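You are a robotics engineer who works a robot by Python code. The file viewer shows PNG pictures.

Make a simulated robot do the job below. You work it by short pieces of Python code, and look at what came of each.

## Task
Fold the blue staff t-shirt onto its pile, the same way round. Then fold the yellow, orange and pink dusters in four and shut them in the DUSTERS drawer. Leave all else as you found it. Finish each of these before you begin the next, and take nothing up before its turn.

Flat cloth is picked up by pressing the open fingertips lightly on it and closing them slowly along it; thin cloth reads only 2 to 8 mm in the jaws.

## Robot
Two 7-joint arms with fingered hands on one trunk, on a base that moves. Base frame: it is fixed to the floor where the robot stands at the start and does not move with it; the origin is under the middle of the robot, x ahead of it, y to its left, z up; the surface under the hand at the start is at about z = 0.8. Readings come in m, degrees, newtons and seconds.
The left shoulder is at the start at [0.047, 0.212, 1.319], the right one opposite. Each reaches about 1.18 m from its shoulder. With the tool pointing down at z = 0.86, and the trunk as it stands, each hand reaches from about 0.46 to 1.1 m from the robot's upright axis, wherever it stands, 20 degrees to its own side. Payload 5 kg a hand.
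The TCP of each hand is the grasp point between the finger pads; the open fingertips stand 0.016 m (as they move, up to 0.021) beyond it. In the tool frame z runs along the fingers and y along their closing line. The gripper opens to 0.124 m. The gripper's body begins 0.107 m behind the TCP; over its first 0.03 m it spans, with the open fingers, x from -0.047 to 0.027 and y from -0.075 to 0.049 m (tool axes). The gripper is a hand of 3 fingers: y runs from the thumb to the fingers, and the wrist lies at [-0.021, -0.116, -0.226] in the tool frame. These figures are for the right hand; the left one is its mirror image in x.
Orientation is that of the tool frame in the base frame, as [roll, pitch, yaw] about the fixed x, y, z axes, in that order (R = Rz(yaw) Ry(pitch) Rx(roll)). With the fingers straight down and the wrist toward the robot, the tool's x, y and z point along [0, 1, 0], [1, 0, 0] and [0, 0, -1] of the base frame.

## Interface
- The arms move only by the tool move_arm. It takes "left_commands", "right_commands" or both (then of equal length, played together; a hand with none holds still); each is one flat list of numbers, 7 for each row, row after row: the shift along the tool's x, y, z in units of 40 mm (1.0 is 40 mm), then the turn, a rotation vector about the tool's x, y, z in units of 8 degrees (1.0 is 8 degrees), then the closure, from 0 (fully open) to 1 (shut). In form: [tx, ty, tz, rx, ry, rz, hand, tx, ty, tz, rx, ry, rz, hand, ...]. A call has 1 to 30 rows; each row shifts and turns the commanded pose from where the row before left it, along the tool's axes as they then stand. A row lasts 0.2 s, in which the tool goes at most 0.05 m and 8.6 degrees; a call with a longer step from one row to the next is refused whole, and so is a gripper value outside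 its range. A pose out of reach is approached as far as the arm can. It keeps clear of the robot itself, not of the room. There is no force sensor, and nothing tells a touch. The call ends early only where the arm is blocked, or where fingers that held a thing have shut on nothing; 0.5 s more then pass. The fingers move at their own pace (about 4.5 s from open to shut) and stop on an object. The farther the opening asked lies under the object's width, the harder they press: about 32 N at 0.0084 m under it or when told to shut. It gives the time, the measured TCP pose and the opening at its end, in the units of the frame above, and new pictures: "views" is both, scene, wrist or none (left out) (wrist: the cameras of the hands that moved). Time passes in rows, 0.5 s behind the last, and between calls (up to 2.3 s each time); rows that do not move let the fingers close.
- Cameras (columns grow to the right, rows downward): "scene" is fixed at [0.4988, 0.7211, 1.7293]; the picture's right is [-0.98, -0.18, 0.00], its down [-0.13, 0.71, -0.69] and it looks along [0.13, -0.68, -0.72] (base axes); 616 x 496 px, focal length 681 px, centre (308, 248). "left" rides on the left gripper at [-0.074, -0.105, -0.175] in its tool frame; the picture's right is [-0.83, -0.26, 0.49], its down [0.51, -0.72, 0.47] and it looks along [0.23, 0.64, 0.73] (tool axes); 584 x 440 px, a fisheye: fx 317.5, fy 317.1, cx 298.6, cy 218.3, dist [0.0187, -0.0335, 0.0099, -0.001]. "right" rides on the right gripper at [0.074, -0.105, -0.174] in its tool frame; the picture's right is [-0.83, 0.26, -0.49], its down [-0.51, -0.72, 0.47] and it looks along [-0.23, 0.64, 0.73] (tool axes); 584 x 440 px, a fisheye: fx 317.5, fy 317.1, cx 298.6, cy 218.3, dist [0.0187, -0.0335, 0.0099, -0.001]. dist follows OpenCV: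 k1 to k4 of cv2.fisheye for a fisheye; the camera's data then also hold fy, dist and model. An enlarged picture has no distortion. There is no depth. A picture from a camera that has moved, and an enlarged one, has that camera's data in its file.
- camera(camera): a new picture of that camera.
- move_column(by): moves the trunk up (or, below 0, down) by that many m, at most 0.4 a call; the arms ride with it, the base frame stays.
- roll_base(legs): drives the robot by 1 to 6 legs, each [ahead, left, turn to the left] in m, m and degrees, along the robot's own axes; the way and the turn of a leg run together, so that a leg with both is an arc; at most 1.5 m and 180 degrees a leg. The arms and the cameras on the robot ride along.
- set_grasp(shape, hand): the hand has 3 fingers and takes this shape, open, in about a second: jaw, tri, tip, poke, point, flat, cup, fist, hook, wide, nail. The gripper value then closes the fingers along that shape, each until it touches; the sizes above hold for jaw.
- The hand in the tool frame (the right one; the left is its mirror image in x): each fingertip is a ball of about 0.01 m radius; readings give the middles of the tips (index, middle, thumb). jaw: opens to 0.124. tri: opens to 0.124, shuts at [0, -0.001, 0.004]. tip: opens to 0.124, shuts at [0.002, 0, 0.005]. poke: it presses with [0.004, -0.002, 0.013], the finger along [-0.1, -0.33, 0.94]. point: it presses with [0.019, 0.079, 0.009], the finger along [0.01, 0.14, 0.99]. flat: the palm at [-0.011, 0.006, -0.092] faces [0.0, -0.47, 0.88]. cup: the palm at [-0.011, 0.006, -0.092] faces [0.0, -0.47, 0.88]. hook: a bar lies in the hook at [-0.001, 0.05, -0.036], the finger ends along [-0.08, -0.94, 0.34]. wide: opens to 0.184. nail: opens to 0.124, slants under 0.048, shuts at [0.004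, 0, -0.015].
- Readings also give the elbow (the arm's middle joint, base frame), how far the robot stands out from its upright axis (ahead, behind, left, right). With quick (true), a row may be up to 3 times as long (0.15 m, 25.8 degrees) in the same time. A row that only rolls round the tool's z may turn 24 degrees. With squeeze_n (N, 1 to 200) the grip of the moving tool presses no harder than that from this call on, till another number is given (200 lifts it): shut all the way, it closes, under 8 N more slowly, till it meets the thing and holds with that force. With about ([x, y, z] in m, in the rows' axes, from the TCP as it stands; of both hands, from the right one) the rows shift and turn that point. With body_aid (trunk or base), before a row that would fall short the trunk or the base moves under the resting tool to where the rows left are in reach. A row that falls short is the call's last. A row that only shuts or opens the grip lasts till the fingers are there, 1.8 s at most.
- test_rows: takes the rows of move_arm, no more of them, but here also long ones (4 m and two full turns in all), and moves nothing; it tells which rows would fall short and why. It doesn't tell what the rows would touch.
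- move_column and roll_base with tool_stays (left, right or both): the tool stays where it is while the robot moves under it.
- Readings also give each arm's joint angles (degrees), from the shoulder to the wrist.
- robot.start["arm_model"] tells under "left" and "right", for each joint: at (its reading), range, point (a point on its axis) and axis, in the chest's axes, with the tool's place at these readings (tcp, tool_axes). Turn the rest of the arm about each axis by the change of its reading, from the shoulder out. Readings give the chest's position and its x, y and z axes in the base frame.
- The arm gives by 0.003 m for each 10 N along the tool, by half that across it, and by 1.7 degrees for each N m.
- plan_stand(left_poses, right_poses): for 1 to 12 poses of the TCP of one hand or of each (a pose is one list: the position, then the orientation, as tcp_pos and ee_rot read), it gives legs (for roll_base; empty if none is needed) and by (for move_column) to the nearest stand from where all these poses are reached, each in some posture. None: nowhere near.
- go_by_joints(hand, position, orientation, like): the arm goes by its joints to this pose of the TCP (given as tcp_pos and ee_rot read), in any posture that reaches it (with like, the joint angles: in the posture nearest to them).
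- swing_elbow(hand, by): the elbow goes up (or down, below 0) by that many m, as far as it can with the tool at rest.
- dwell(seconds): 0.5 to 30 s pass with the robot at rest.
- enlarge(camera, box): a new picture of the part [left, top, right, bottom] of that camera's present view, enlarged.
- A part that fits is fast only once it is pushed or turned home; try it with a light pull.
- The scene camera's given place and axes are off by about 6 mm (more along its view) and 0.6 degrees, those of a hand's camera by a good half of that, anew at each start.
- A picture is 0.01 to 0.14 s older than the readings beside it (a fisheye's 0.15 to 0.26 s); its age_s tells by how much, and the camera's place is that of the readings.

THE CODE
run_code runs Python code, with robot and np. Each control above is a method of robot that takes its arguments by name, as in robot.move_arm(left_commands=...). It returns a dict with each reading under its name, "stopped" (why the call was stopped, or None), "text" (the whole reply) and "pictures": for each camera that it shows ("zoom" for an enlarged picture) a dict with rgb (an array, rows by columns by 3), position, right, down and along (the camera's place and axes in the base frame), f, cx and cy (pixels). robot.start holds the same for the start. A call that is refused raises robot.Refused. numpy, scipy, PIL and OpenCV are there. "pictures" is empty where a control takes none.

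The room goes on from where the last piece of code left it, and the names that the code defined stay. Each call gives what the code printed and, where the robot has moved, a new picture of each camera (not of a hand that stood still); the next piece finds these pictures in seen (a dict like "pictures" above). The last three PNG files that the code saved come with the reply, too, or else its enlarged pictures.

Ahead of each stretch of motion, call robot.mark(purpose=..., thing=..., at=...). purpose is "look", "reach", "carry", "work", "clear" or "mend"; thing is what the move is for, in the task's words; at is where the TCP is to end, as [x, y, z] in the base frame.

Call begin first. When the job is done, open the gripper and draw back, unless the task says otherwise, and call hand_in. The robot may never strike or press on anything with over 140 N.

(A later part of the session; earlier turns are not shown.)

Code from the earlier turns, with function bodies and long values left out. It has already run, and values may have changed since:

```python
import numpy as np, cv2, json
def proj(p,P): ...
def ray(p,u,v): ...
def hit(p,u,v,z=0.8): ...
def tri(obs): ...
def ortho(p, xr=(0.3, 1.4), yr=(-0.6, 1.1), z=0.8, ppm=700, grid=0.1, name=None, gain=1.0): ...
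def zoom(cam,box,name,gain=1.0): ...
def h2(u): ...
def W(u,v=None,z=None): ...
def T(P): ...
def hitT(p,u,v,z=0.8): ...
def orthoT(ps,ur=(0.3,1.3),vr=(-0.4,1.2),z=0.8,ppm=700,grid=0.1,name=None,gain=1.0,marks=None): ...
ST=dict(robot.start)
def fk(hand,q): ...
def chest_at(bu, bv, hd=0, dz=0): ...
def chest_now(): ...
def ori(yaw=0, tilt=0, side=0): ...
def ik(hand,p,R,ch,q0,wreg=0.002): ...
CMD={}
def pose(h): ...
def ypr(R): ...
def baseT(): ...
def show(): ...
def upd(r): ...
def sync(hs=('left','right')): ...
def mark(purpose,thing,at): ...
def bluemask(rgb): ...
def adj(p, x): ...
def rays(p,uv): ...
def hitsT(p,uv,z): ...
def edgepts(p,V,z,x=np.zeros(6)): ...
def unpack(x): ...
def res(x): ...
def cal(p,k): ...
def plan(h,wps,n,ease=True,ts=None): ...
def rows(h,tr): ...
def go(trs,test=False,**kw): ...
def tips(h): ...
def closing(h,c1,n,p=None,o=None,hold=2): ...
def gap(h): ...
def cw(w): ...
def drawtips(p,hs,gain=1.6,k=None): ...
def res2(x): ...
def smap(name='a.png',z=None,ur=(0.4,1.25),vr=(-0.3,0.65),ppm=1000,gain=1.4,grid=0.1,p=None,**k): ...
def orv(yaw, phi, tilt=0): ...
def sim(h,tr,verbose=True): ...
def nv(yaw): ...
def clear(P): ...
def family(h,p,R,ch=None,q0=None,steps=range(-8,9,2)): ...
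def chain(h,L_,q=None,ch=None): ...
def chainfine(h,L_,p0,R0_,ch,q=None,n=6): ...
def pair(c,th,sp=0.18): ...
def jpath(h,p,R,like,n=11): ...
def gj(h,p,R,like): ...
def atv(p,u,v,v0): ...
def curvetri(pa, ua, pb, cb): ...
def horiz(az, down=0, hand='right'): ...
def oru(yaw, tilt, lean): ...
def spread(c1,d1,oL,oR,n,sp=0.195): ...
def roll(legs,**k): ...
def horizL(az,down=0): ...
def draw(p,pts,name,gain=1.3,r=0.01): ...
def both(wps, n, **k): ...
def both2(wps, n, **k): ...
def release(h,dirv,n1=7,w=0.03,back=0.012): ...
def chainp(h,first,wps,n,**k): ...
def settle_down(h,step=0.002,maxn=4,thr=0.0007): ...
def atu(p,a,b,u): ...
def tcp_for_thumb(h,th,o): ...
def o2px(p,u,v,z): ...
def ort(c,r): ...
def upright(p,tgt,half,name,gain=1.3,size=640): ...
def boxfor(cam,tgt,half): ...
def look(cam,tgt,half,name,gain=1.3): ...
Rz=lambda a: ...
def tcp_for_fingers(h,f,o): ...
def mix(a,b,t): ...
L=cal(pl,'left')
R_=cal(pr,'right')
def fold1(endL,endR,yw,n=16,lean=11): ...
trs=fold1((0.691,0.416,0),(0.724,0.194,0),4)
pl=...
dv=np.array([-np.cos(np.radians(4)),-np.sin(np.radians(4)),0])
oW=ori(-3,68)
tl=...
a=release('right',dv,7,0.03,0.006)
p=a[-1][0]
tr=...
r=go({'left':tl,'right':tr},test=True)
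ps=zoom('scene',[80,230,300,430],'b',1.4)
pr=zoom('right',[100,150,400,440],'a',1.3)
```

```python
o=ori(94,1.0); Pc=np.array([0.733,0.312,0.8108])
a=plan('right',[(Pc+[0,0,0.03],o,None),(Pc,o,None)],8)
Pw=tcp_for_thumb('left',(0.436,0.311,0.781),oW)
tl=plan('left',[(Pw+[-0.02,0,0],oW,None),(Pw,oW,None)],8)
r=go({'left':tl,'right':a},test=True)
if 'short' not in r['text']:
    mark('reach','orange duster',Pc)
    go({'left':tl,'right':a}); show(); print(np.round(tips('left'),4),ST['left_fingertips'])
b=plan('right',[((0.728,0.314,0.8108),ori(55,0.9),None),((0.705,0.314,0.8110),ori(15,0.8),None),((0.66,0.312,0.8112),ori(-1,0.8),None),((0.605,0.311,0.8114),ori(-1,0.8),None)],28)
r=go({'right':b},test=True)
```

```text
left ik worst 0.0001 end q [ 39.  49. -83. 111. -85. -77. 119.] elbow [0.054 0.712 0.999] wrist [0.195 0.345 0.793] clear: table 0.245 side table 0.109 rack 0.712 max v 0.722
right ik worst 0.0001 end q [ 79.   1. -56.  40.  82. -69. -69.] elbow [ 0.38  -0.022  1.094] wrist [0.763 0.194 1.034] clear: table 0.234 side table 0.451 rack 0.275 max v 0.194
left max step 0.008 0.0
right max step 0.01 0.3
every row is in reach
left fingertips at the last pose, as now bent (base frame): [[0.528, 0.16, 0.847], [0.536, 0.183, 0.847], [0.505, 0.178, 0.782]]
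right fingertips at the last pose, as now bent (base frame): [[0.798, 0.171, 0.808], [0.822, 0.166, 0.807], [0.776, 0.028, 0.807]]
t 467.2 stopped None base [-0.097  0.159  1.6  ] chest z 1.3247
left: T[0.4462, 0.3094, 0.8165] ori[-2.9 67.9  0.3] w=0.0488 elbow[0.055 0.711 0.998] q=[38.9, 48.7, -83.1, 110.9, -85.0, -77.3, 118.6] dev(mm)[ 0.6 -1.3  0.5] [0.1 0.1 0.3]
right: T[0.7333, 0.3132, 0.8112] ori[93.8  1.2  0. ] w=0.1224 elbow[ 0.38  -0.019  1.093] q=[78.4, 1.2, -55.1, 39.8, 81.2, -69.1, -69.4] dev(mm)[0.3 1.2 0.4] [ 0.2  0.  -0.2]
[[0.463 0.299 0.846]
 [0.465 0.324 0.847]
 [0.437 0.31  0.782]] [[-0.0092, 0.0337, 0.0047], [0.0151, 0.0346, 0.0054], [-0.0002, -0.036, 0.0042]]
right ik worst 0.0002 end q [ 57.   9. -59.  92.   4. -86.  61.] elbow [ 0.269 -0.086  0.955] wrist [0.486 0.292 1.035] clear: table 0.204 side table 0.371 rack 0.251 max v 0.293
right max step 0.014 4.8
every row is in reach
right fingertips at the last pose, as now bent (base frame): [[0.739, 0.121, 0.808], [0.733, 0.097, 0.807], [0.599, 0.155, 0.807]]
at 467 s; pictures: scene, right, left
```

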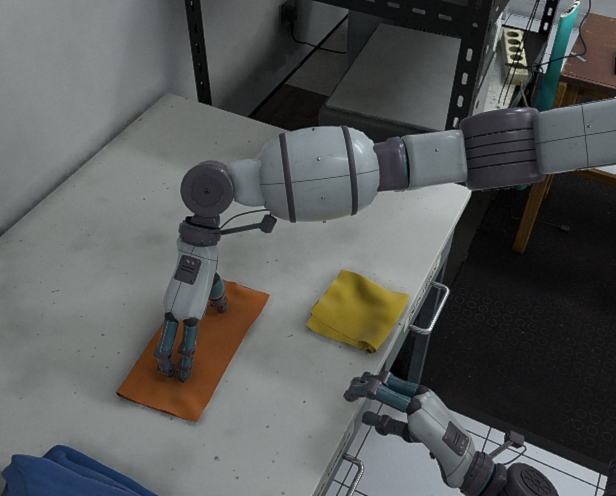

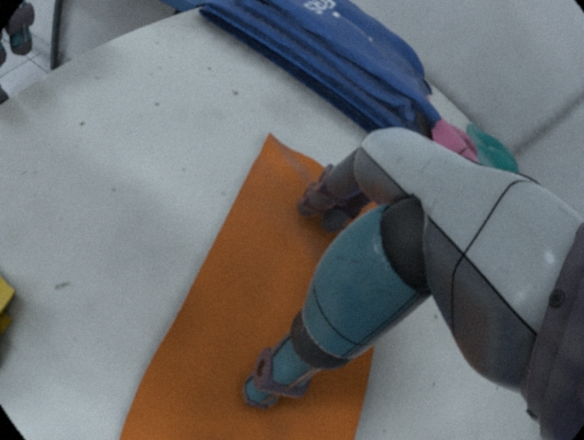

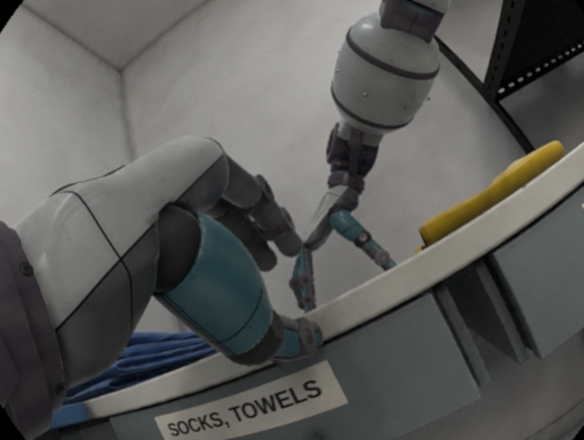

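```python
o=ori(94,1.0); sh=0.027
ax=lambda y: np.array([np.cos(np.radians(y)),np.sin(np.radians(y)),0])
P2=Pc+ax(94)*sh; P2[2]=0.8097
a=plan('right',[(Pc+ax(94)*0.004+[0,0,0.008],o,None),(P2-ax(94)*0.004+[0,0,0.009],o,None),(P2,o,None)],7)
cen=[((0.730,0.314,0.8099),60),((0.715,0.314,0.8102),22),((0.67,0.312,0.8106),0),((0.605,0.311,0.8110),-1)]
sv=CMD['right']; CMD['right']=[P2-ax(94)*sh,o,0.0]
b=plan('right',[(c,ori(y,0.9),None) for c,y in cen],28); CMD['right']=sv
b=[(p+np.array([R[0,1],R[1,1],0])*sh,R,c) for p,R,c in b]
r=go({'right':a+b},test=True)
if 'short' not in r['text']:
    mark('reach','orange duster',P2); go({'right':a}); show()
    mark('work','orange duster',b[-1][0]); go({'right':b}); show()
    ps=zoom('scene',[180,290,420,460],'b',1.4)
    orthoT([cal(ps,'scene')],ur=(0.4,0.8),vr=(0.1,0.5),z=0.805,ppm=1500,grid=0.05,name='c.png',gain=1.4)
    pl=zoom('left',[240,250,420,400],'a',1.5)
```

```text
right ik worst 0.0002 end q [ 60.   9. -60.  88.   7. -84.  61.] elbow [ 0.287 -0.085  0.971] wrist [0.512 0.291 1.035] clear: table 0.207 side table 0.372 rack 0.269 max v 0.291
right max step 0.015 4.9
every row is in reach
right fingertips at the last pose, as now bent (base frame): [[0.831, 0.099, 0.807], [0.826, 0.075, 0.806], [0.69, 0.127, 0.806]]
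t 469.1 stopped None base [-0.097  0.159  1.6  ] chest z 1.3243
left: T[0.446, 0.3094, 0.8166] ori[-2.9 67.9  0.3] w=0.0488 elbow[0.055 0.711 0.998] q=[38.9, 48.8, -83.1, 111.0, -85.0, -77.3, 118.5] dev(mm)[ 0.4 -1.3  0.6] [0.1 0.1 0.3]
right: T[0.731, 0.3408, 0.8112] ori[93.9  1.3  0. ] w=0.1158 elbow[0.382 0.002 1.101] q=[79.5, -1.4, -56.6, 37.1, 82.0, -67.6, -69.4] dev(mm)[-0.1  1.9  1.5] [ 0.3  0.  -0.1]
t 475.4 stopped None base [-0.097  0.159  1.6  ] chest z 1.3242
left: T[0.4466, 0.31, 0.8168] ori[-2.9 67.9  0.3] w=0.0488 elbow[0.055 0.711 0.998] q=[39.0, 48.8, -83.1, 111.0, -85.0, -77.2, 118.5] dev(mm)[ 1.  -0.7  0.8] [0.1 0.1 0.3]
right: T[0.6333, 0.3118, 0.813] ori[-1.   1.1  0.3] w=0.1112 elbow[ 0.292 -0.088  0.976] q=[61.2, 9.3, -61.2, 88.1, 7.4, -83.3, 62.5] dev(mm)[1.3 1.3 2. ] [ 0.3 -0.2 -0. ]
b (496, 616, 3) {'position': array([0.499, 0.721, 1.729]), 'right': array([-0.983, -0.185,  0.   ]), 'down': array([-0.133,  0.709, -0.692]), 'along': array([ 0.128, -0.68 , -0.722]), 'f': 1748.9, 'cx': 328.5, 'cy': -78.0, 'age_s': 0.015}
a (584, 584, 3) {'position': array([0.3  , 0.169, 0.785]), 'right': array([ 0.072, -0.901, -0.429]), 'down': array([ 0.319,  0.428, -0.846]), 'along': array([ 0.945, -0.075,  0.318]), 'f': 877.3, 'cx': 184.0, 'cy': -51.7, 'age_s': 0.223}
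at 477 s; pictures: scene, right, b.png, c.png, a.png
```

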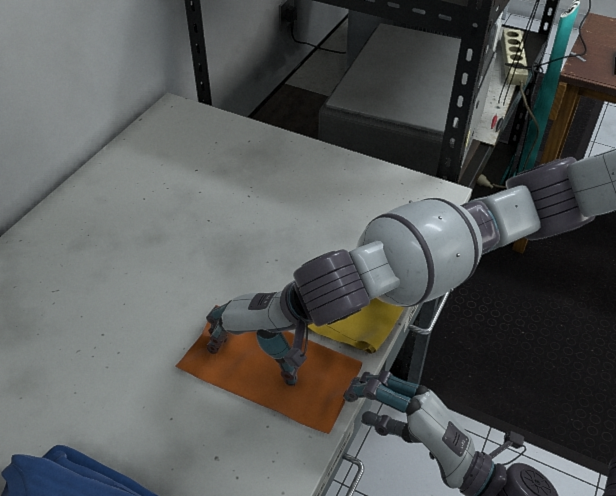

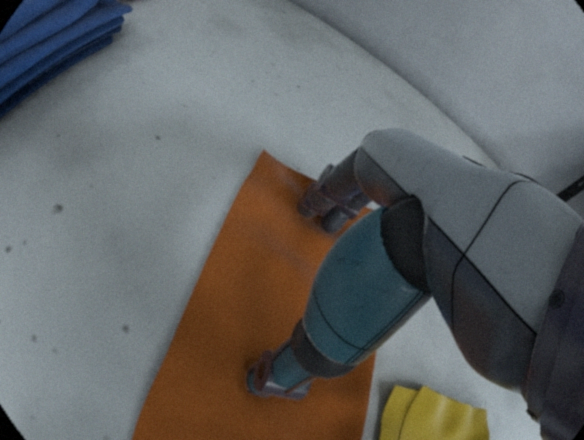

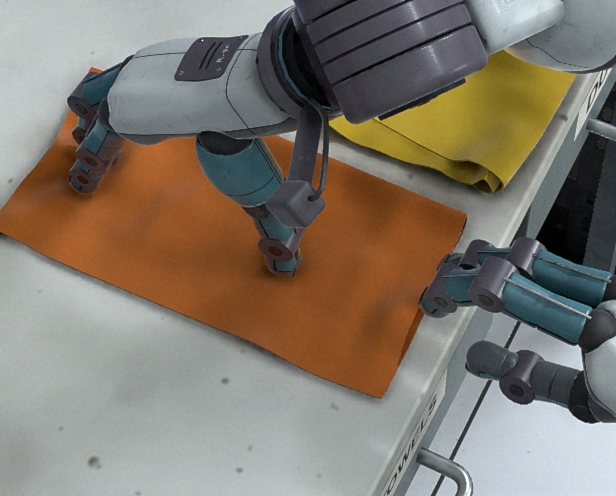

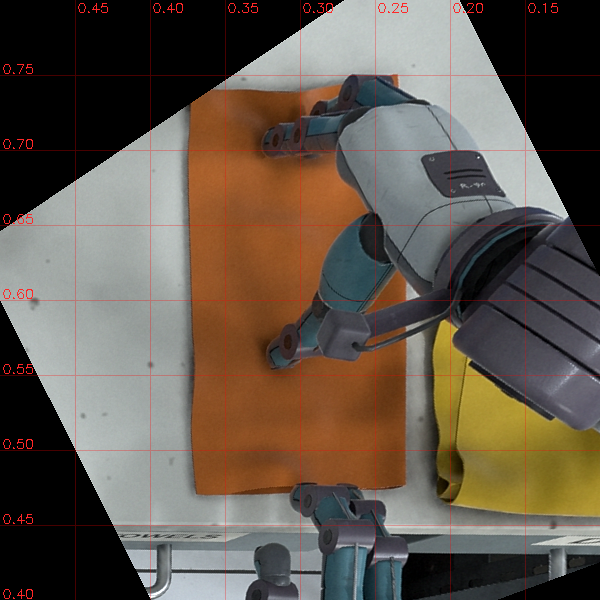

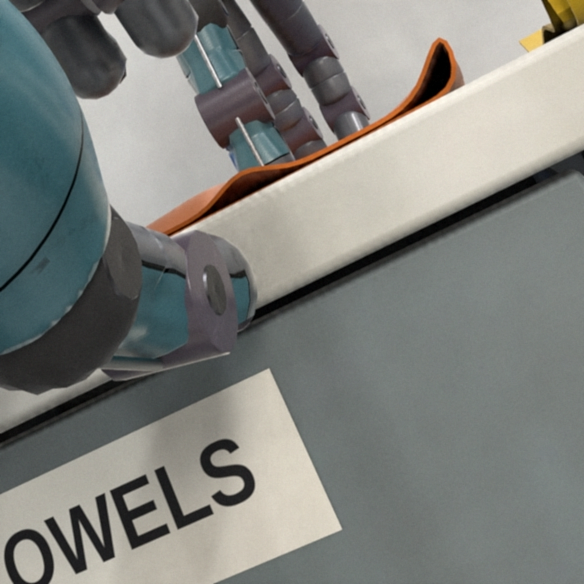

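```python
b=plan('right',[(CMD['right'][0]+[-0.064,0.003,0.0003],None,None)],12)
r=go({'right':b},test=True)
if 'short' not in r['text']:
    mark('work','orange duster',b[-1][0]); go({'right':b}); show()
    ps=zoom('scene',[310,340,430,460],'b',1.6)
    pl=zoom('left',[220,240,420,410],'a',1.5)
```

```text
right ik worst 0.0 end q [ 57.  11. -63.  97.   5. -89.  66.] elbow [ 0.268 -0.103  0.956] wrist [0.448 0.294 1.035] clear: table 0.208 side table 0.37 rack 0.29 max v 0.294
right max step 0.007 0.0
every row is in reach
right fingertips at the last pose, as now bent (base frame): [[0.704, 0.134, 0.807], [0.698, 0.11, 0.806], [0.571, 0.167, 0.806]]
t 482.1 stopped None base [-0.097  0.159  1.6  ] chest z 1.3243
left: T[0.4465, 0.3099, 0.8166] ori[-2.9 67.9  0.3] w=0.0488 elbow[0.055 0.711 0.998] q=[39.0, 48.8, -83.1, 111.0, -85.0, -77.2, 118.5] dev(mm)[ 0.9 -0.8  0.6] [0.1 0.1 0.3]
right: T[0.5696, 0.315, 0.8127] ori[-0.9  1.1  0.3] w=0.1101 elbow[ 0.267 -0.101  0.955] q=[57.3, 10.8, -62.9, 96.8, 4.6, -88.7, 65.3] dev(mm)[1.6 1.5 1.4] [ 0.3 -0.2  0.1]
b (496, 616, 3) {'position': array([0.499, 0.721, 1.729]), 'right': array([-0.983, -0.185,  0.   ]), 'down': array([-0.133,  0.709, -0.692]), 'along': array([ 0.128, -0.68 , -0.722]), 'f': 2816.3, 'cx': 51.7, 'cy': -380.3, 'age_s': 0.023}
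a (584, 584, 3) {'position': array([0.3  , 0.169, 0.785]), 'right': array([ 0.072, -0.9  , -0.429]), 'down': array([ 0.319,  0.428, -0.846]), 'along': array([ 0.945, -0.075,  0.318]), 'f': 776.7, 'cx': 224.3, 'cy': -19.1, 'age_s': 0.229}
at 483 s; pictures: scene, right, b.png, a.png
```

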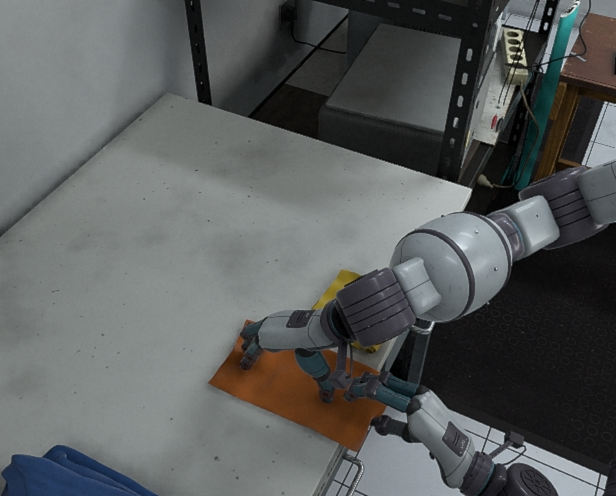

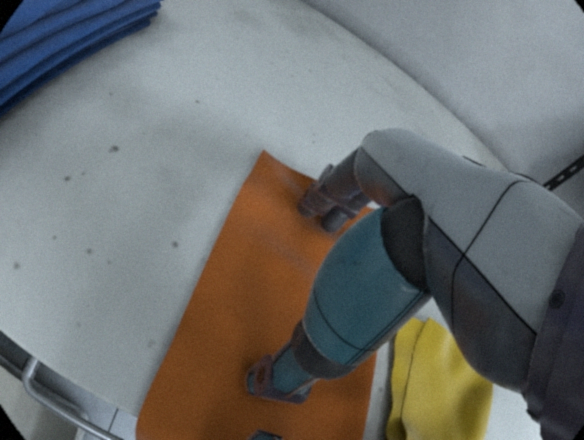

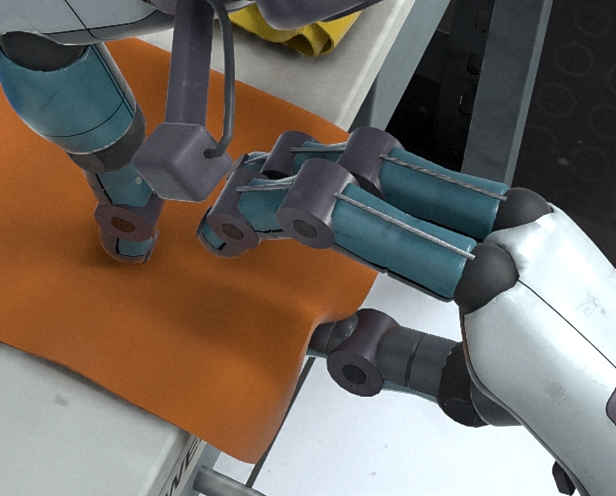

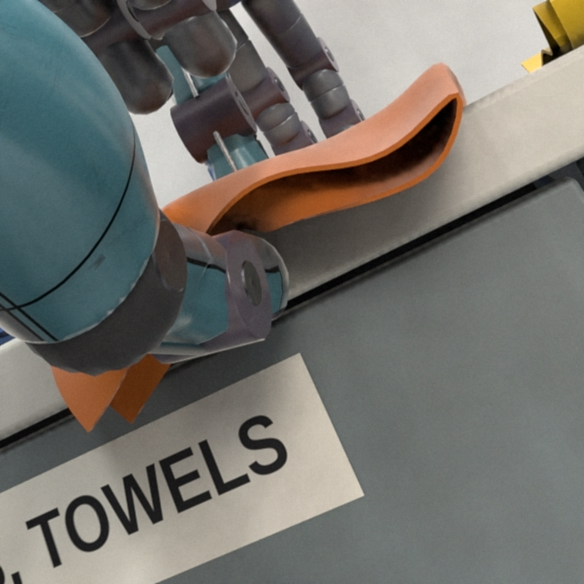

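```python
pl=zoom('left',[255,285,345,365],'a',2.2); ps=zoom('scene',[350,395,405,455],'b',2.0); pr=zoom('right',[120,380,400,440],'c',1.5)
```

```text
a (584, 584, 3) {'position': array([0.3  , 0.169, 0.785]), 'right': array([ 0.072, -0.9  , -0.429]), 'down': array([ 0.319,  0.428, -0.846]), 'along': array([ 0.945, -0.075,  0.318]), 'f': 1902.7, 'cx': 282.9, 'cy': -387.8, 'age_s': 0.234}
b (496, 616, 3) {'position': array([0.499, 0.721, 1.729]), 'right': array([-0.983, -0.185,  0.   ]), 'down': array([-0.133,  0.709, -0.692]), 'along': array([ 0.128, -0.68 , -0.722]), 'f': 5632.7, 'cx': -266.5, 'cy': -1215.2, 'age_s': 0.025}
c (584, 584, 3) {'position': array([0.551, 0.247, 0.984]), 'right': array([ 0.002, -0.869,  0.495]), 'down': array([-0.828, -0.279, -0.487]), 'along': array([ 0.561, -0.408, -0.72 ]), 'f': 491.0, 'cx': 387.0, 'cy': -86.3, 'age_s': 0.214}
at 486 s; pictures: a.png, b.png, c.png
```

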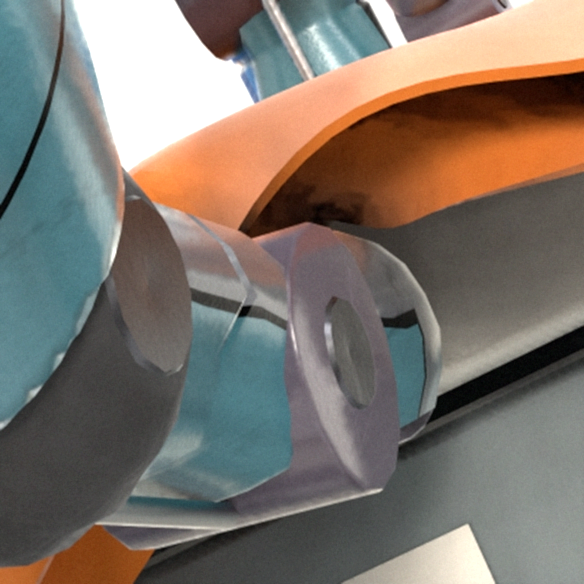

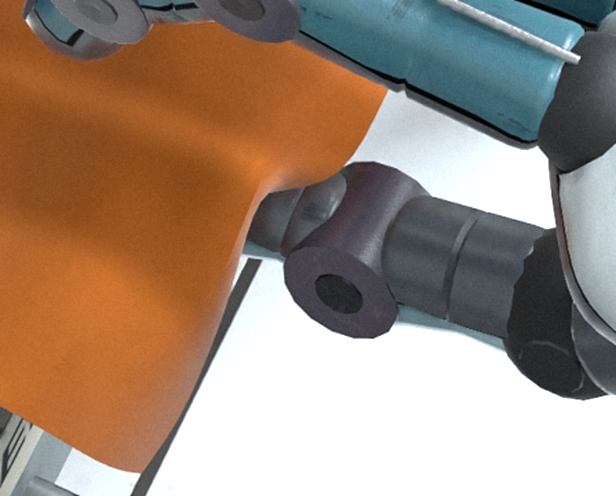

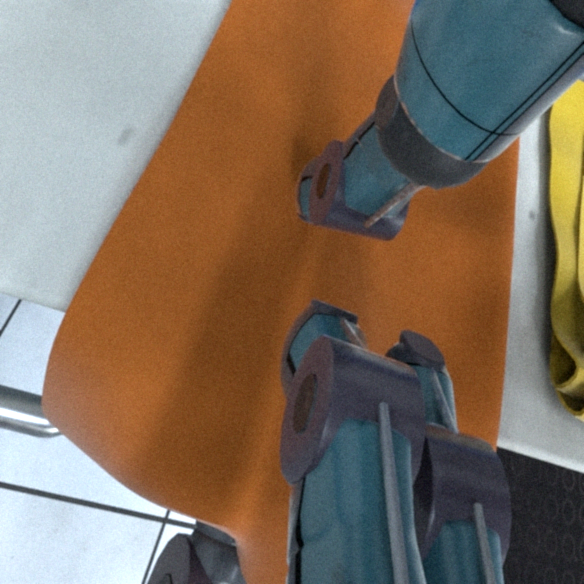

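```python
Pd=tcp_for_thumb('left',(0.437,0.309,0.760),oW)
tl=plan('left',[(Pd,oW,None)],6)
b=plan('right',[(CMD['right'][0]+[0.007,0,0],None,None)],6)
r=go({'left':tl,'right':b},test=True)
if 'short' not in r['text']:
    mark('mend','orange duster',Pd); go({'left':tl,'right':b}); show()
    pl=zoom('left',[230,230,410,390],'a',1.7); ps=zoom('scene',[330,375,415,455],'b',1.8)
```

```text
left ik worst 0.0 end q [ 39.  47. -84. 108. -86. -78. 121.] elbow [0.055 0.703 0.99 ] wrist [0.196 0.343 0.772] clear: table 0.244 side table 0.099 rack 0.71 max v 0.711
right ik worst 0.0 end q [ 58.  11. -63.  96.   5. -88.  65.] elbow [ 0.27  -0.1    0.957] wrist [0.455 0.294 1.035] clear: table 0.211 side table 0.37 rack 0.297 max v 0.294
left max step 0.004 0.0
right max step 0.001 0.0
every row is in reach
left fingertips at the last pose, as now bent (base frame): [[0.529, 0.158, 0.826], [0.537, 0.181, 0.826], [0.506, 0.175, 0.761]]
right fingertips at the last pose, as now bent (base frame): [[0.711, 0.132, 0.807], [0.704, 0.108, 0.806], [0.577, 0.166, 0.807]]
t 490.1 stopped None base [-0.097  0.159  1.6  ] chest z 1.3243
left: T[0.4466, 0.308, 0.7958] ori[-3.  67.9  0.3] w=0.0488 elbow[0.055 0.702 0.988] q=[38.3, 47.3, -83.2, 107.8, -86.2, -77.4, 120.3] dev(mm)[ 0.  -0.7  0.8] [0.1 0.1 0.2]
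right: T[0.5749, 0.315, 0.8127] ori[-1.   1.2  0.2] w=0.1108 elbow[ 0.27  -0.099  0.956] q=[57.6, 10.7, -62.7, 96.1, 4.6, -88.2, 65.1] dev(mm)[-0.1  1.4  1.4] [ 0.2 -0.3 -0. ]
a (584, 584, 3) {'position': array([0.3  , 0.167, 0.764]), 'right': array([ 0.073, -0.9  , -0.429]), 'down': array([ 0.319,  0.429, -0.846]), 'along': array([ 0.945, -0.075,  0.318]), 'f': 896.6, 'cx': 218.1, 'cy': -7.0, 'age_s': 0.235}
b (496, 616, 3) {'position': array([0.499, 0.721, 1.729]), 'right': array([-0.983, -0.185,  0.   ]), 'down': array([-0.133,  0.709, -0.692]), 'along': array([ 0.128, -0.68 , -0.722]), 'f': 4224.5, 'cx': -91.9, 'cy': -787.4, 'age_s': 0.034}
at 491 s; pictures: scene, right, left, a.png, b.png
```

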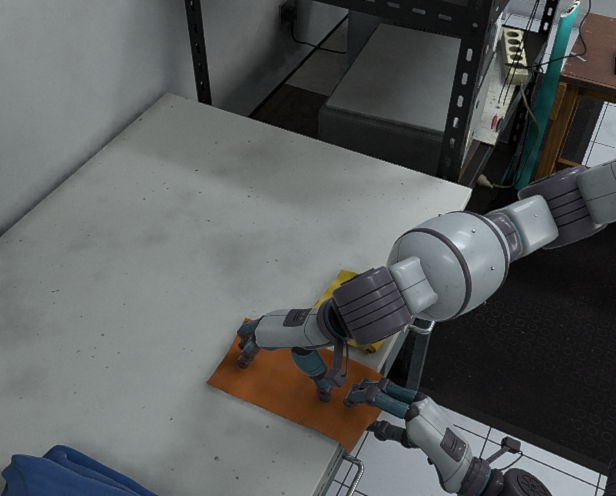

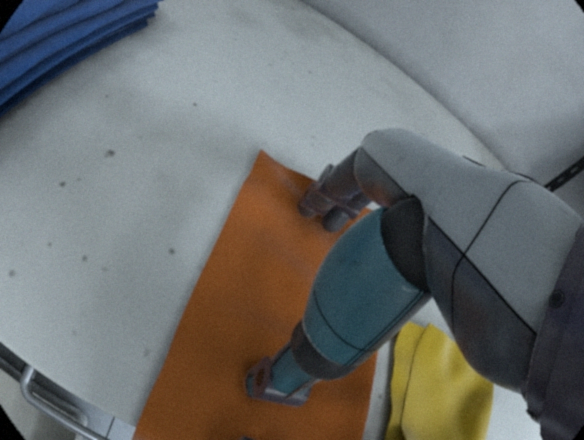

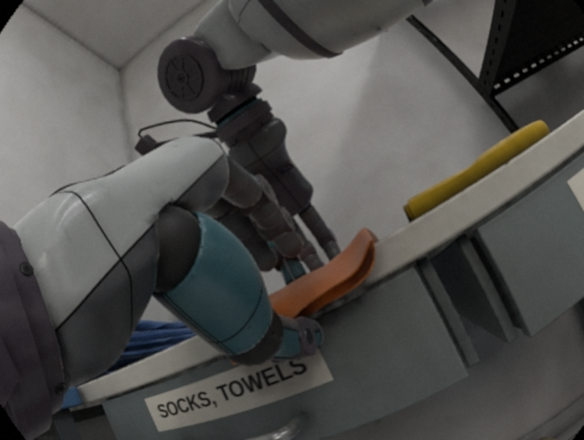

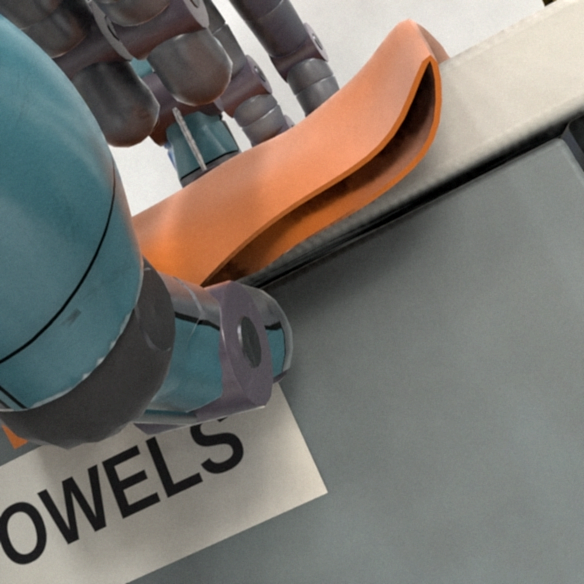

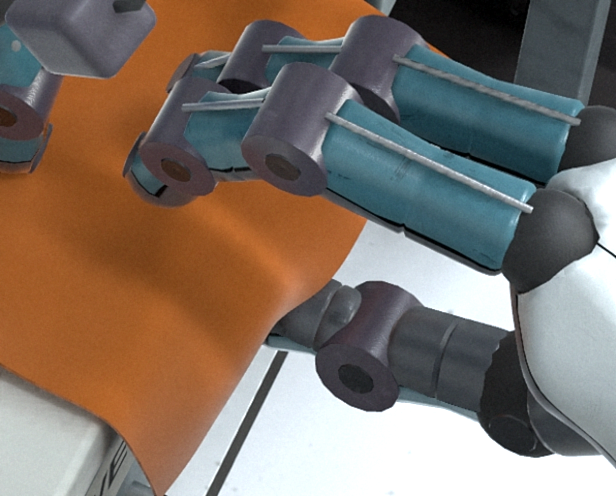

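```python
b=plan('right',[(CMD['right'][0]+[0.011,0,0],None,None)],4)
Pd=tcp_for_thumb('left',(0.4395,0.309,0.760),oW); Pu=tcp_for_thumb('left',(0.4395,0.309,0.791),oW)
tl=plan('left',[(Pd,oW,None)],4); tl=chainp('left',tl+[tl[-1]]*2,[(Pu,oW,None)],7)
r=go({'left':tl,'right':b},test=True)
if 'short' not in r['text']:
    mark('mend','orange duster',Pu); go({'left':tl,'right':b}); show(); print(ST['left_fingertips'])
    pl=zoom('left',[240,260,400,400],'a',1.9); ps=zoom('scene',[330,375,415,455],'b',1.8)
```

```text
left ik worst 0.0 end q [ 39.  49. -82. 112. -85. -77. 118.] elbow [0.055 0.713 1.001] wrist [0.198 0.343 0.803] clear: table 0.242 side table 0.099 rack 0.709 max v 0.713
right ik worst 0.0 end q [ 58.  10. -62.  94.   5. -87.  64.] elbow [ 0.273 -0.098  0.96 ] wrist [0.466 0.294 1.035] clear: table 0.21 side table 0.37 rack 0.296 max v 0.294
left max step 0.006 0.0
right max step 0.003 0.0
every row is in reach
left fingertips at the last pose, as now bent (base frame): [[0.531, 0.157, 0.857], [0.539, 0.18, 0.857], [0.509, 0.175, 0.792]]
right fingertips at the last pose, as now bent (base frame): [[0.721, 0.129, 0.807], [0.715, 0.105, 0.806], [0.585, 0.162, 0.808]]
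t 496.4 stopped None base [-0.097  0.159  1.6  ] chest z 1.3251
left: T[0.4495, 0.3075, 0.8271] ori[-2.9 67.9  0.3] w=0.0488 elbow[0.057 0.712 1.001] q=[39.3, 49.0, -82.8, 112.0, -84.2, -76.8, 117.6] dev(mm)[ 0.5 -1.2  1.1] [0.1 0.1 0.3]
right: T[0.5863, 0.3151, 0.8127] ori[-0.9  1.   0.2] w=0.1116 elbow[ 0.273 -0.096  0.961] q=[58.0, 10.3, -62.2, 94.4, 5.2, -87.2, 64.3] dev(mm)[0.3 1.6 1.4] [ 0.2 -0.1  0.1]
[[-0.0092, 0.0337, 0.0047], [0.0151, 0.0346, 0.0054], [-0.0002, -0.036, 0.0042]]
a (584, 584, 3) {'position': array([0.303, 0.166, 0.795]), 'right': array([ 0.072, -0.9  , -0.429]), 'down': array([ 0.319,  0.428, -0.846]), 'along': array([ 0.945, -0.075,  0.318]), 'f': 1000.9, 'cx': 210.0, 'cy': -109.5, 'age_s': 0.227}
b (496, 616, 3) {'position': array([0.499, 0.721, 1.729]), 'right': array([-0.983, -0.185,  0.   ]), 'down': array([-0.133,  0.709, -0.692]), 'along': array([ 0.128, -0.68 , -0.722]), 'f': 4224.5, 'cx': -91.9, 'cy': -787.4, 'age_s': 0.019}
at 497 s; pictures: scene, right, left, a.png, b.png
```

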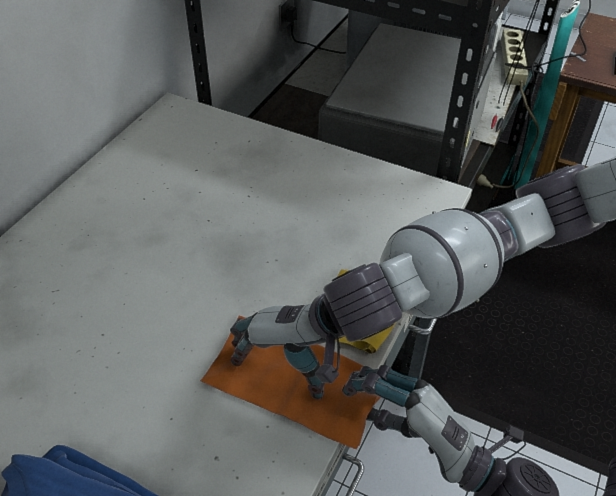

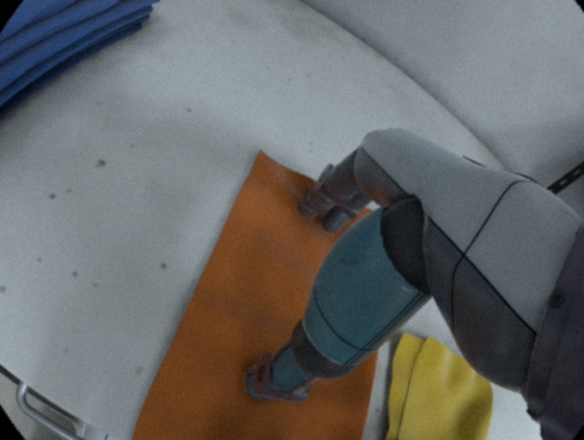

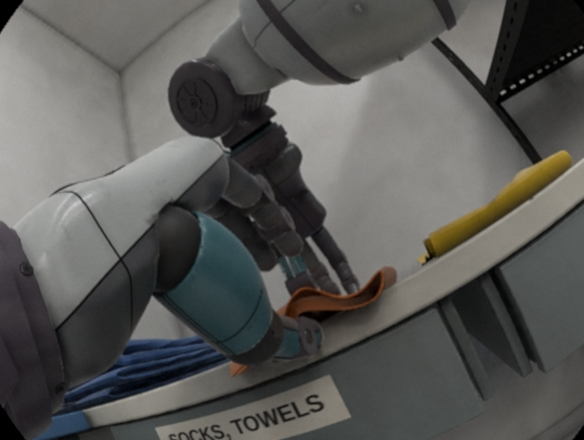

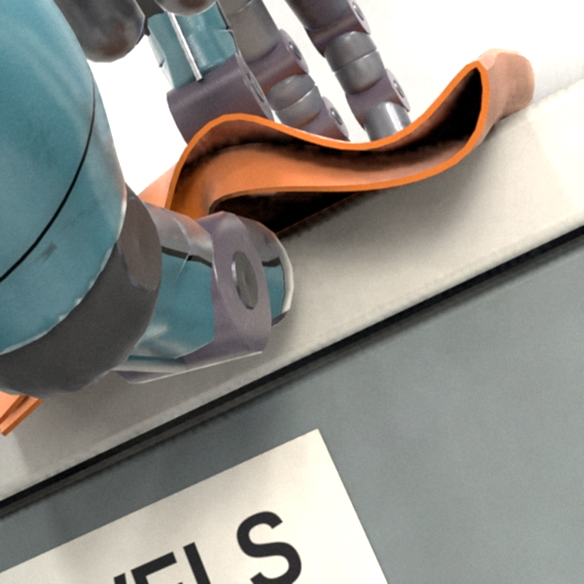

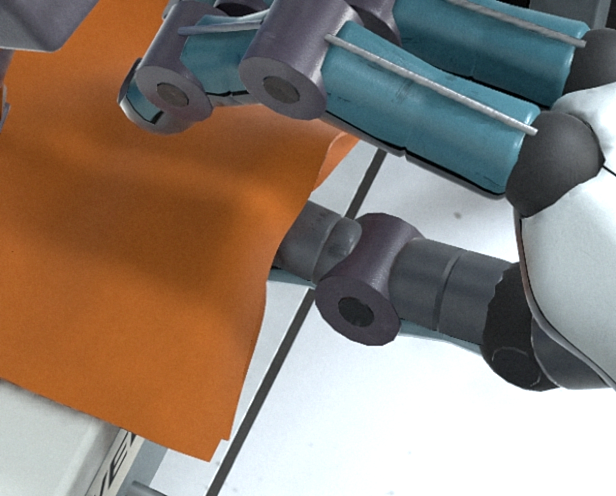

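```python
b=plan('right',[(CMD['right'][0]+[-0.022,0,0],None,None)],8)
mark('work','orange duster',b[-1][0]); go({'right':b}); show()
pl=zoom('left',[230,250,410,410],'a',1.9); ps=zoom('scene',[330,375,415,455],'b',1.8)
```

```text
t 499.9 stopped None base [-0.097  0.159  1.6  ] chest z 1.3249
left: T[0.4497, 0.3075, 0.827] ori[-3.  67.9  0.3] w=0.0488 elbow[0.057 0.712 1.001] q=[39.3, 49.0, -82.8, 112.1, -84.2, -76.8, 117.5] dev(mm)[ 0.6 -1.2  1. ] [0.1 0.1 0.2]
right: T[0.565, 0.3148, 0.8127] ori[-0.9  1.   0.3] w=0.1104 elbow[ 0.266 -0.102  0.955] q=[57.1, 11.0, -63.1, 97.4, 4.6, -89.0, 65.6] dev(mm)[1.  1.3 1.4] [ 0.3 -0.1  0.1]
a (584, 584, 3) {'position': array([0.303, 0.166, 0.795]), 'right': array([ 0.072, -0.9  , -0.429]), 'down': array([ 0.319,  0.428, -0.846]), 'along': array([ 0.945, -0.075,  0.318]), 'f': 870.3, 'cx': 218.0, 'cy': -67.3, 'age_s': 0.249}
b (496, 616, 3) {'position': array([0.499, 0.721, 1.729]), 'right': array([-0.983, -0.185,  0.   ]), 'down': array([-0.133,  0.709, -0.692]), 'along': array([ 0.128, -0.68 , -0.722]), 'f': 4224.5, 'cx': -91.9, 'cy': -787.4, 'age_s': 0.024}
at 501 s; pictures: scene, right, a.png, b.png
```

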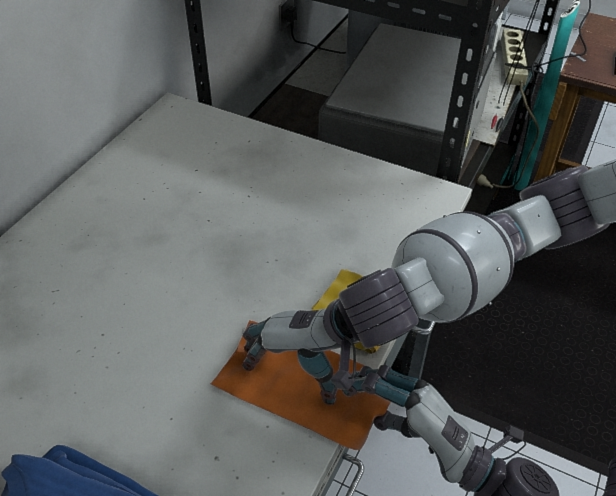

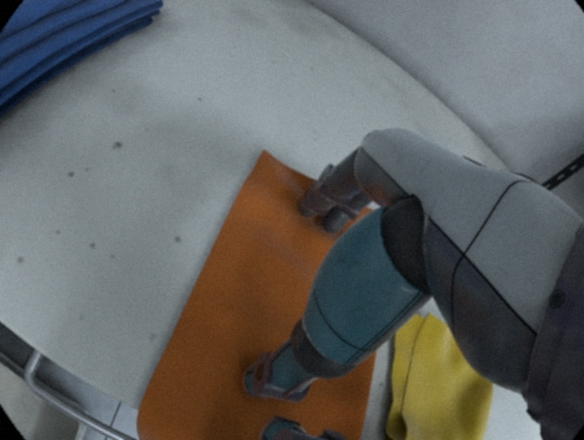

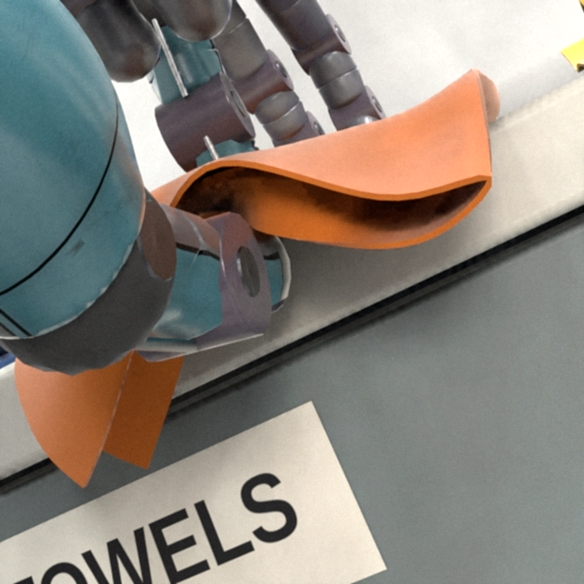

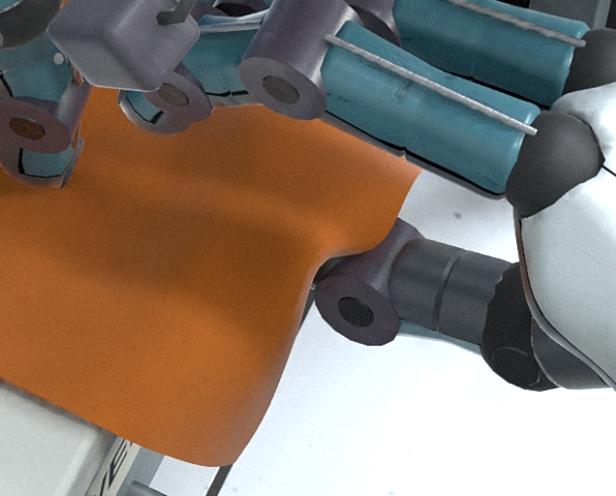

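```python
Pg=np.array([0.4395,0.3087,0.807])
mark('reach','orange duster',Pg)
go({'left':closing('left',1.0,10,p=Pg,hold=3)}); show(); print(gap('left'),ST['left_fingertips'])
pl=zoom('left',[230,230,410,390],'a',1.9); ps=zoom('scene',[330,375,415,455],'b',1.8)
```

```text
t 504.6 stopped None base [-0.097  0.159  1.6  ] chest z 1.3249
left: T[0.4405, 0.3073, 0.8086] ori[-3.  67.9  0.3] w=0.0 elbow[0.051 0.707 0.994] q=[38.1, 48.3, -83.1, 110.1, -85.9, -77.6, 119.0] dev(mm)[ 1.  -1.4  1.6] [0.1 0.1 0.2]
right: T[0.5645, 0.3148, 0.8126] ori[-1.   1.1  0.2] w=0.111 elbow[ 0.266 -0.102  0.955] q=[57.1, 11.0, -63.2, 97.4, 4.5, -89.1, 65.7] dev(mm)[0.5 1.3 1.3] [ 0.2 -0.2 -0. ]
[0.019 0.019] [[-0.0087, 0.0047, 0.0052], [0.0164, -0.0005, 0.0032], [0.0004, -0.0115, 0.0046]]
a (584, 584, 3) {'position': array([0.294, 0.169, 0.777]), 'right': array([ 0.072, -0.9  , -0.429]), 'down': array([ 0.32 ,  0.428, -0.845]), 'along': array([ 0.945, -0.076,  0.319]), 'f': 896.6, 'cx': 218.1, 'cy': -7.0, 'age_s': 0.228}
b (496, 616, 3) {'position': array([0.499, 0.721, 1.729]), 'right': array([-0.983, -0.185,  0.   ]), 'down': array([-0.133,  0.709, -0.692]), 'along': array([ 0.128, -0.68 , -0.722]), 'f': 4224.5, 'cx': -91.9, 'cy': -787.4, 'age_s': 0.016}
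at 506 s; pictures: scene, left, a.png, b.png
```

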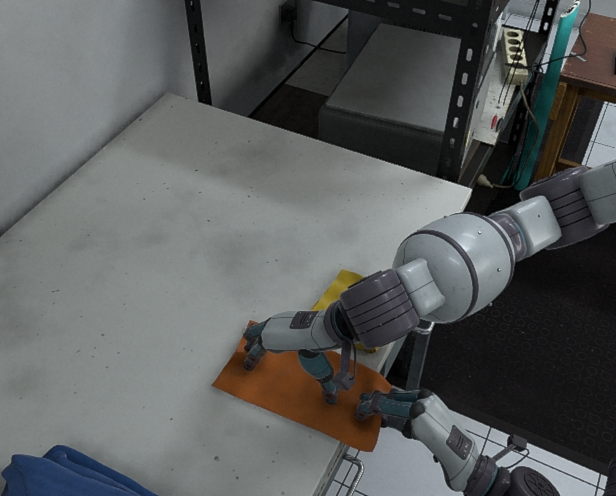

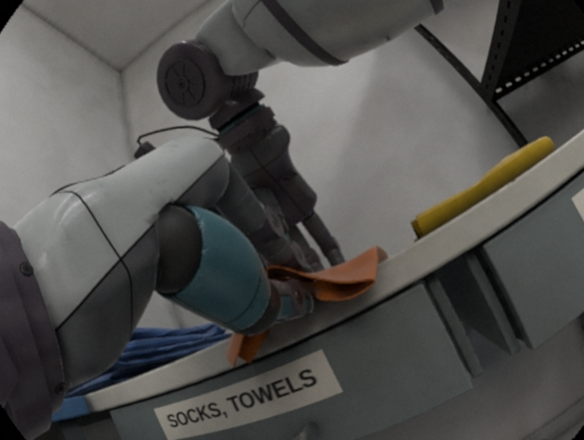

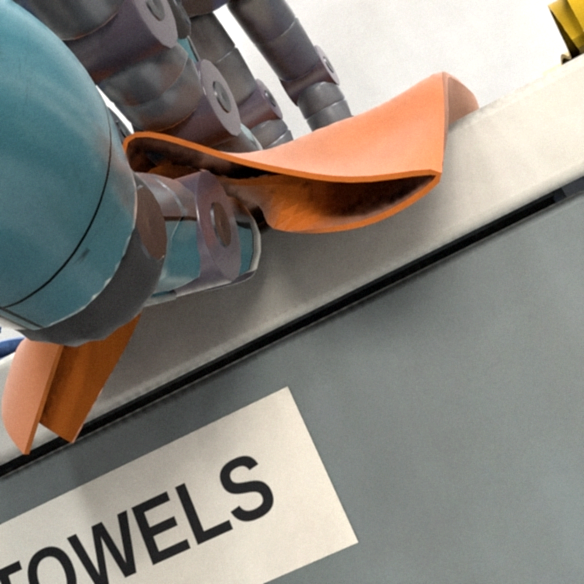

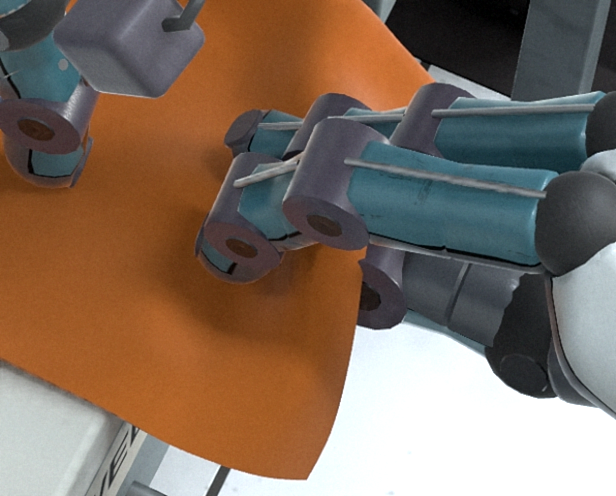

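```python
tr=plan('right',[((0.568,0.312,0.85),None,cw(0.04)),((0.60,0.20,0.93),ori(10,8),None),((0.60,0.07,0.99),ori(30,15),None)],18)
hold=[tuple(CMD['left'])]*7
tl=chainp('left',hold,[((0.434,0.308,0.86),ori(-2,48),None),((0.424,0.308,0.935),ori(0,22),None)],15)
r=go({'left':tl,'right':tr},test=True)
if 'short' not in r['text']:
    mark('work','orange duster',tl[-1][0])
    go({'left':tl,'right':tr}); show(); print(gap('left'))
    pl=zoom('left',[180,200,480,440],'a',1.3); ps=zoom('scene',[230,310,430,470],'b',1.4); pr=zoom('right',[0,60,300,380],'c',1.3)
```

```text
left ik worst 0.0125 end q [ 40.  51. -55. 141.  -8. -80.  69.] elbow [0.067 0.728 1.024] wrist [0.242 0.328 1.094] clear: table 0.252 side table 0.105 rack 0.678 max v 0.756
right ik worst 0.0002 end q [ 61.  48. -49. 120.  38. -59.  32.] elbow [ 0.21  -0.384  1.081] wrist [ 0.463 -0.034  1.178] clear: table 0.218 side table 0.377 rack 0.177 max v 0.294
left max step 0.011 3.9
right max step 0.027 3.3
every row is in reach
left fingertips at the last pose, as now bent (base frame): [[0.499, 0.168, 0.933], [0.499, 0.193, 0.933], [0.485, 0.181, 0.928]]
right fingertips at the last pose, as now bent (base frame): [[0.662, -0.071, 1.003], [0.669, -0.094, 1.002], [0.532, -0.112, 0.969]]
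t 512.8 stopped None base [-0.097  0.159  1.6  ] chest z 1.3248
left: T[0.4243, 0.3071, 0.9365] ori[ 0.2 22.2 -0. ] w=0.0 elbow[0.113 0.754 1.085] q=[54.5, 56.1, -71.3, 142.9, -7.6, -82.6, 79.6] dev(mm)[ 0.3 -0.9  1.5] [ 0.  -0.2  0.2]
right: T[0.6003, 0.0711, 0.9882] ori[29.9 15.2  0.1] w=0.0394 elbow[ 0.21  -0.384  1.08 ] q=[60.4, 48.4, -49.5, 119.6, 37.5, -58.7, 32.8] dev(mm)[ 0.3  1.1 -1.8] [ 0.2 -0.1 -0.1]
[0.02  0.021]
a (584, 584, 3) {'position': array([0.315, 0.151, 1.059]), 'right': array([-0.28 , -0.784, -0.554]), 'down': array([-0.335,  0.621, -0.709]), 'along': array([ 0.9  , -0.013, -0.436]), 'f': 455.2, 'cx': 217.2, 'cy': 82.2, 'age_s': 0.219}
b (496, 616, 3) {'position': array([0.499, 0.721, 1.729]), 'right': array([-0.983, -0.185,  0.   ]), 'down': array([-0.133,  0.709, -0.692]), 'along': array([ 0.128, -0.68 , -0.722]), 'f': 2098.6, 'cx': 240.2, 'cy': -189.4, 'age_s': 0.023}
c (584, 584, 3) {'position': array([ 0.436, -0.062,  1.128]), 'right': array([ 0.321, -0.776,  0.542]), 'down': array([-0.434, -0.63 , -0.644]), 'along': array([ 0.842, -0.028, -0.539]), 'f': 331.8, 'cx': 564.2, 'cy': 287.5, 'age_s': 0.216}
at 513 s; pictures: scene, right, left, a.png, b.png, c.png
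```

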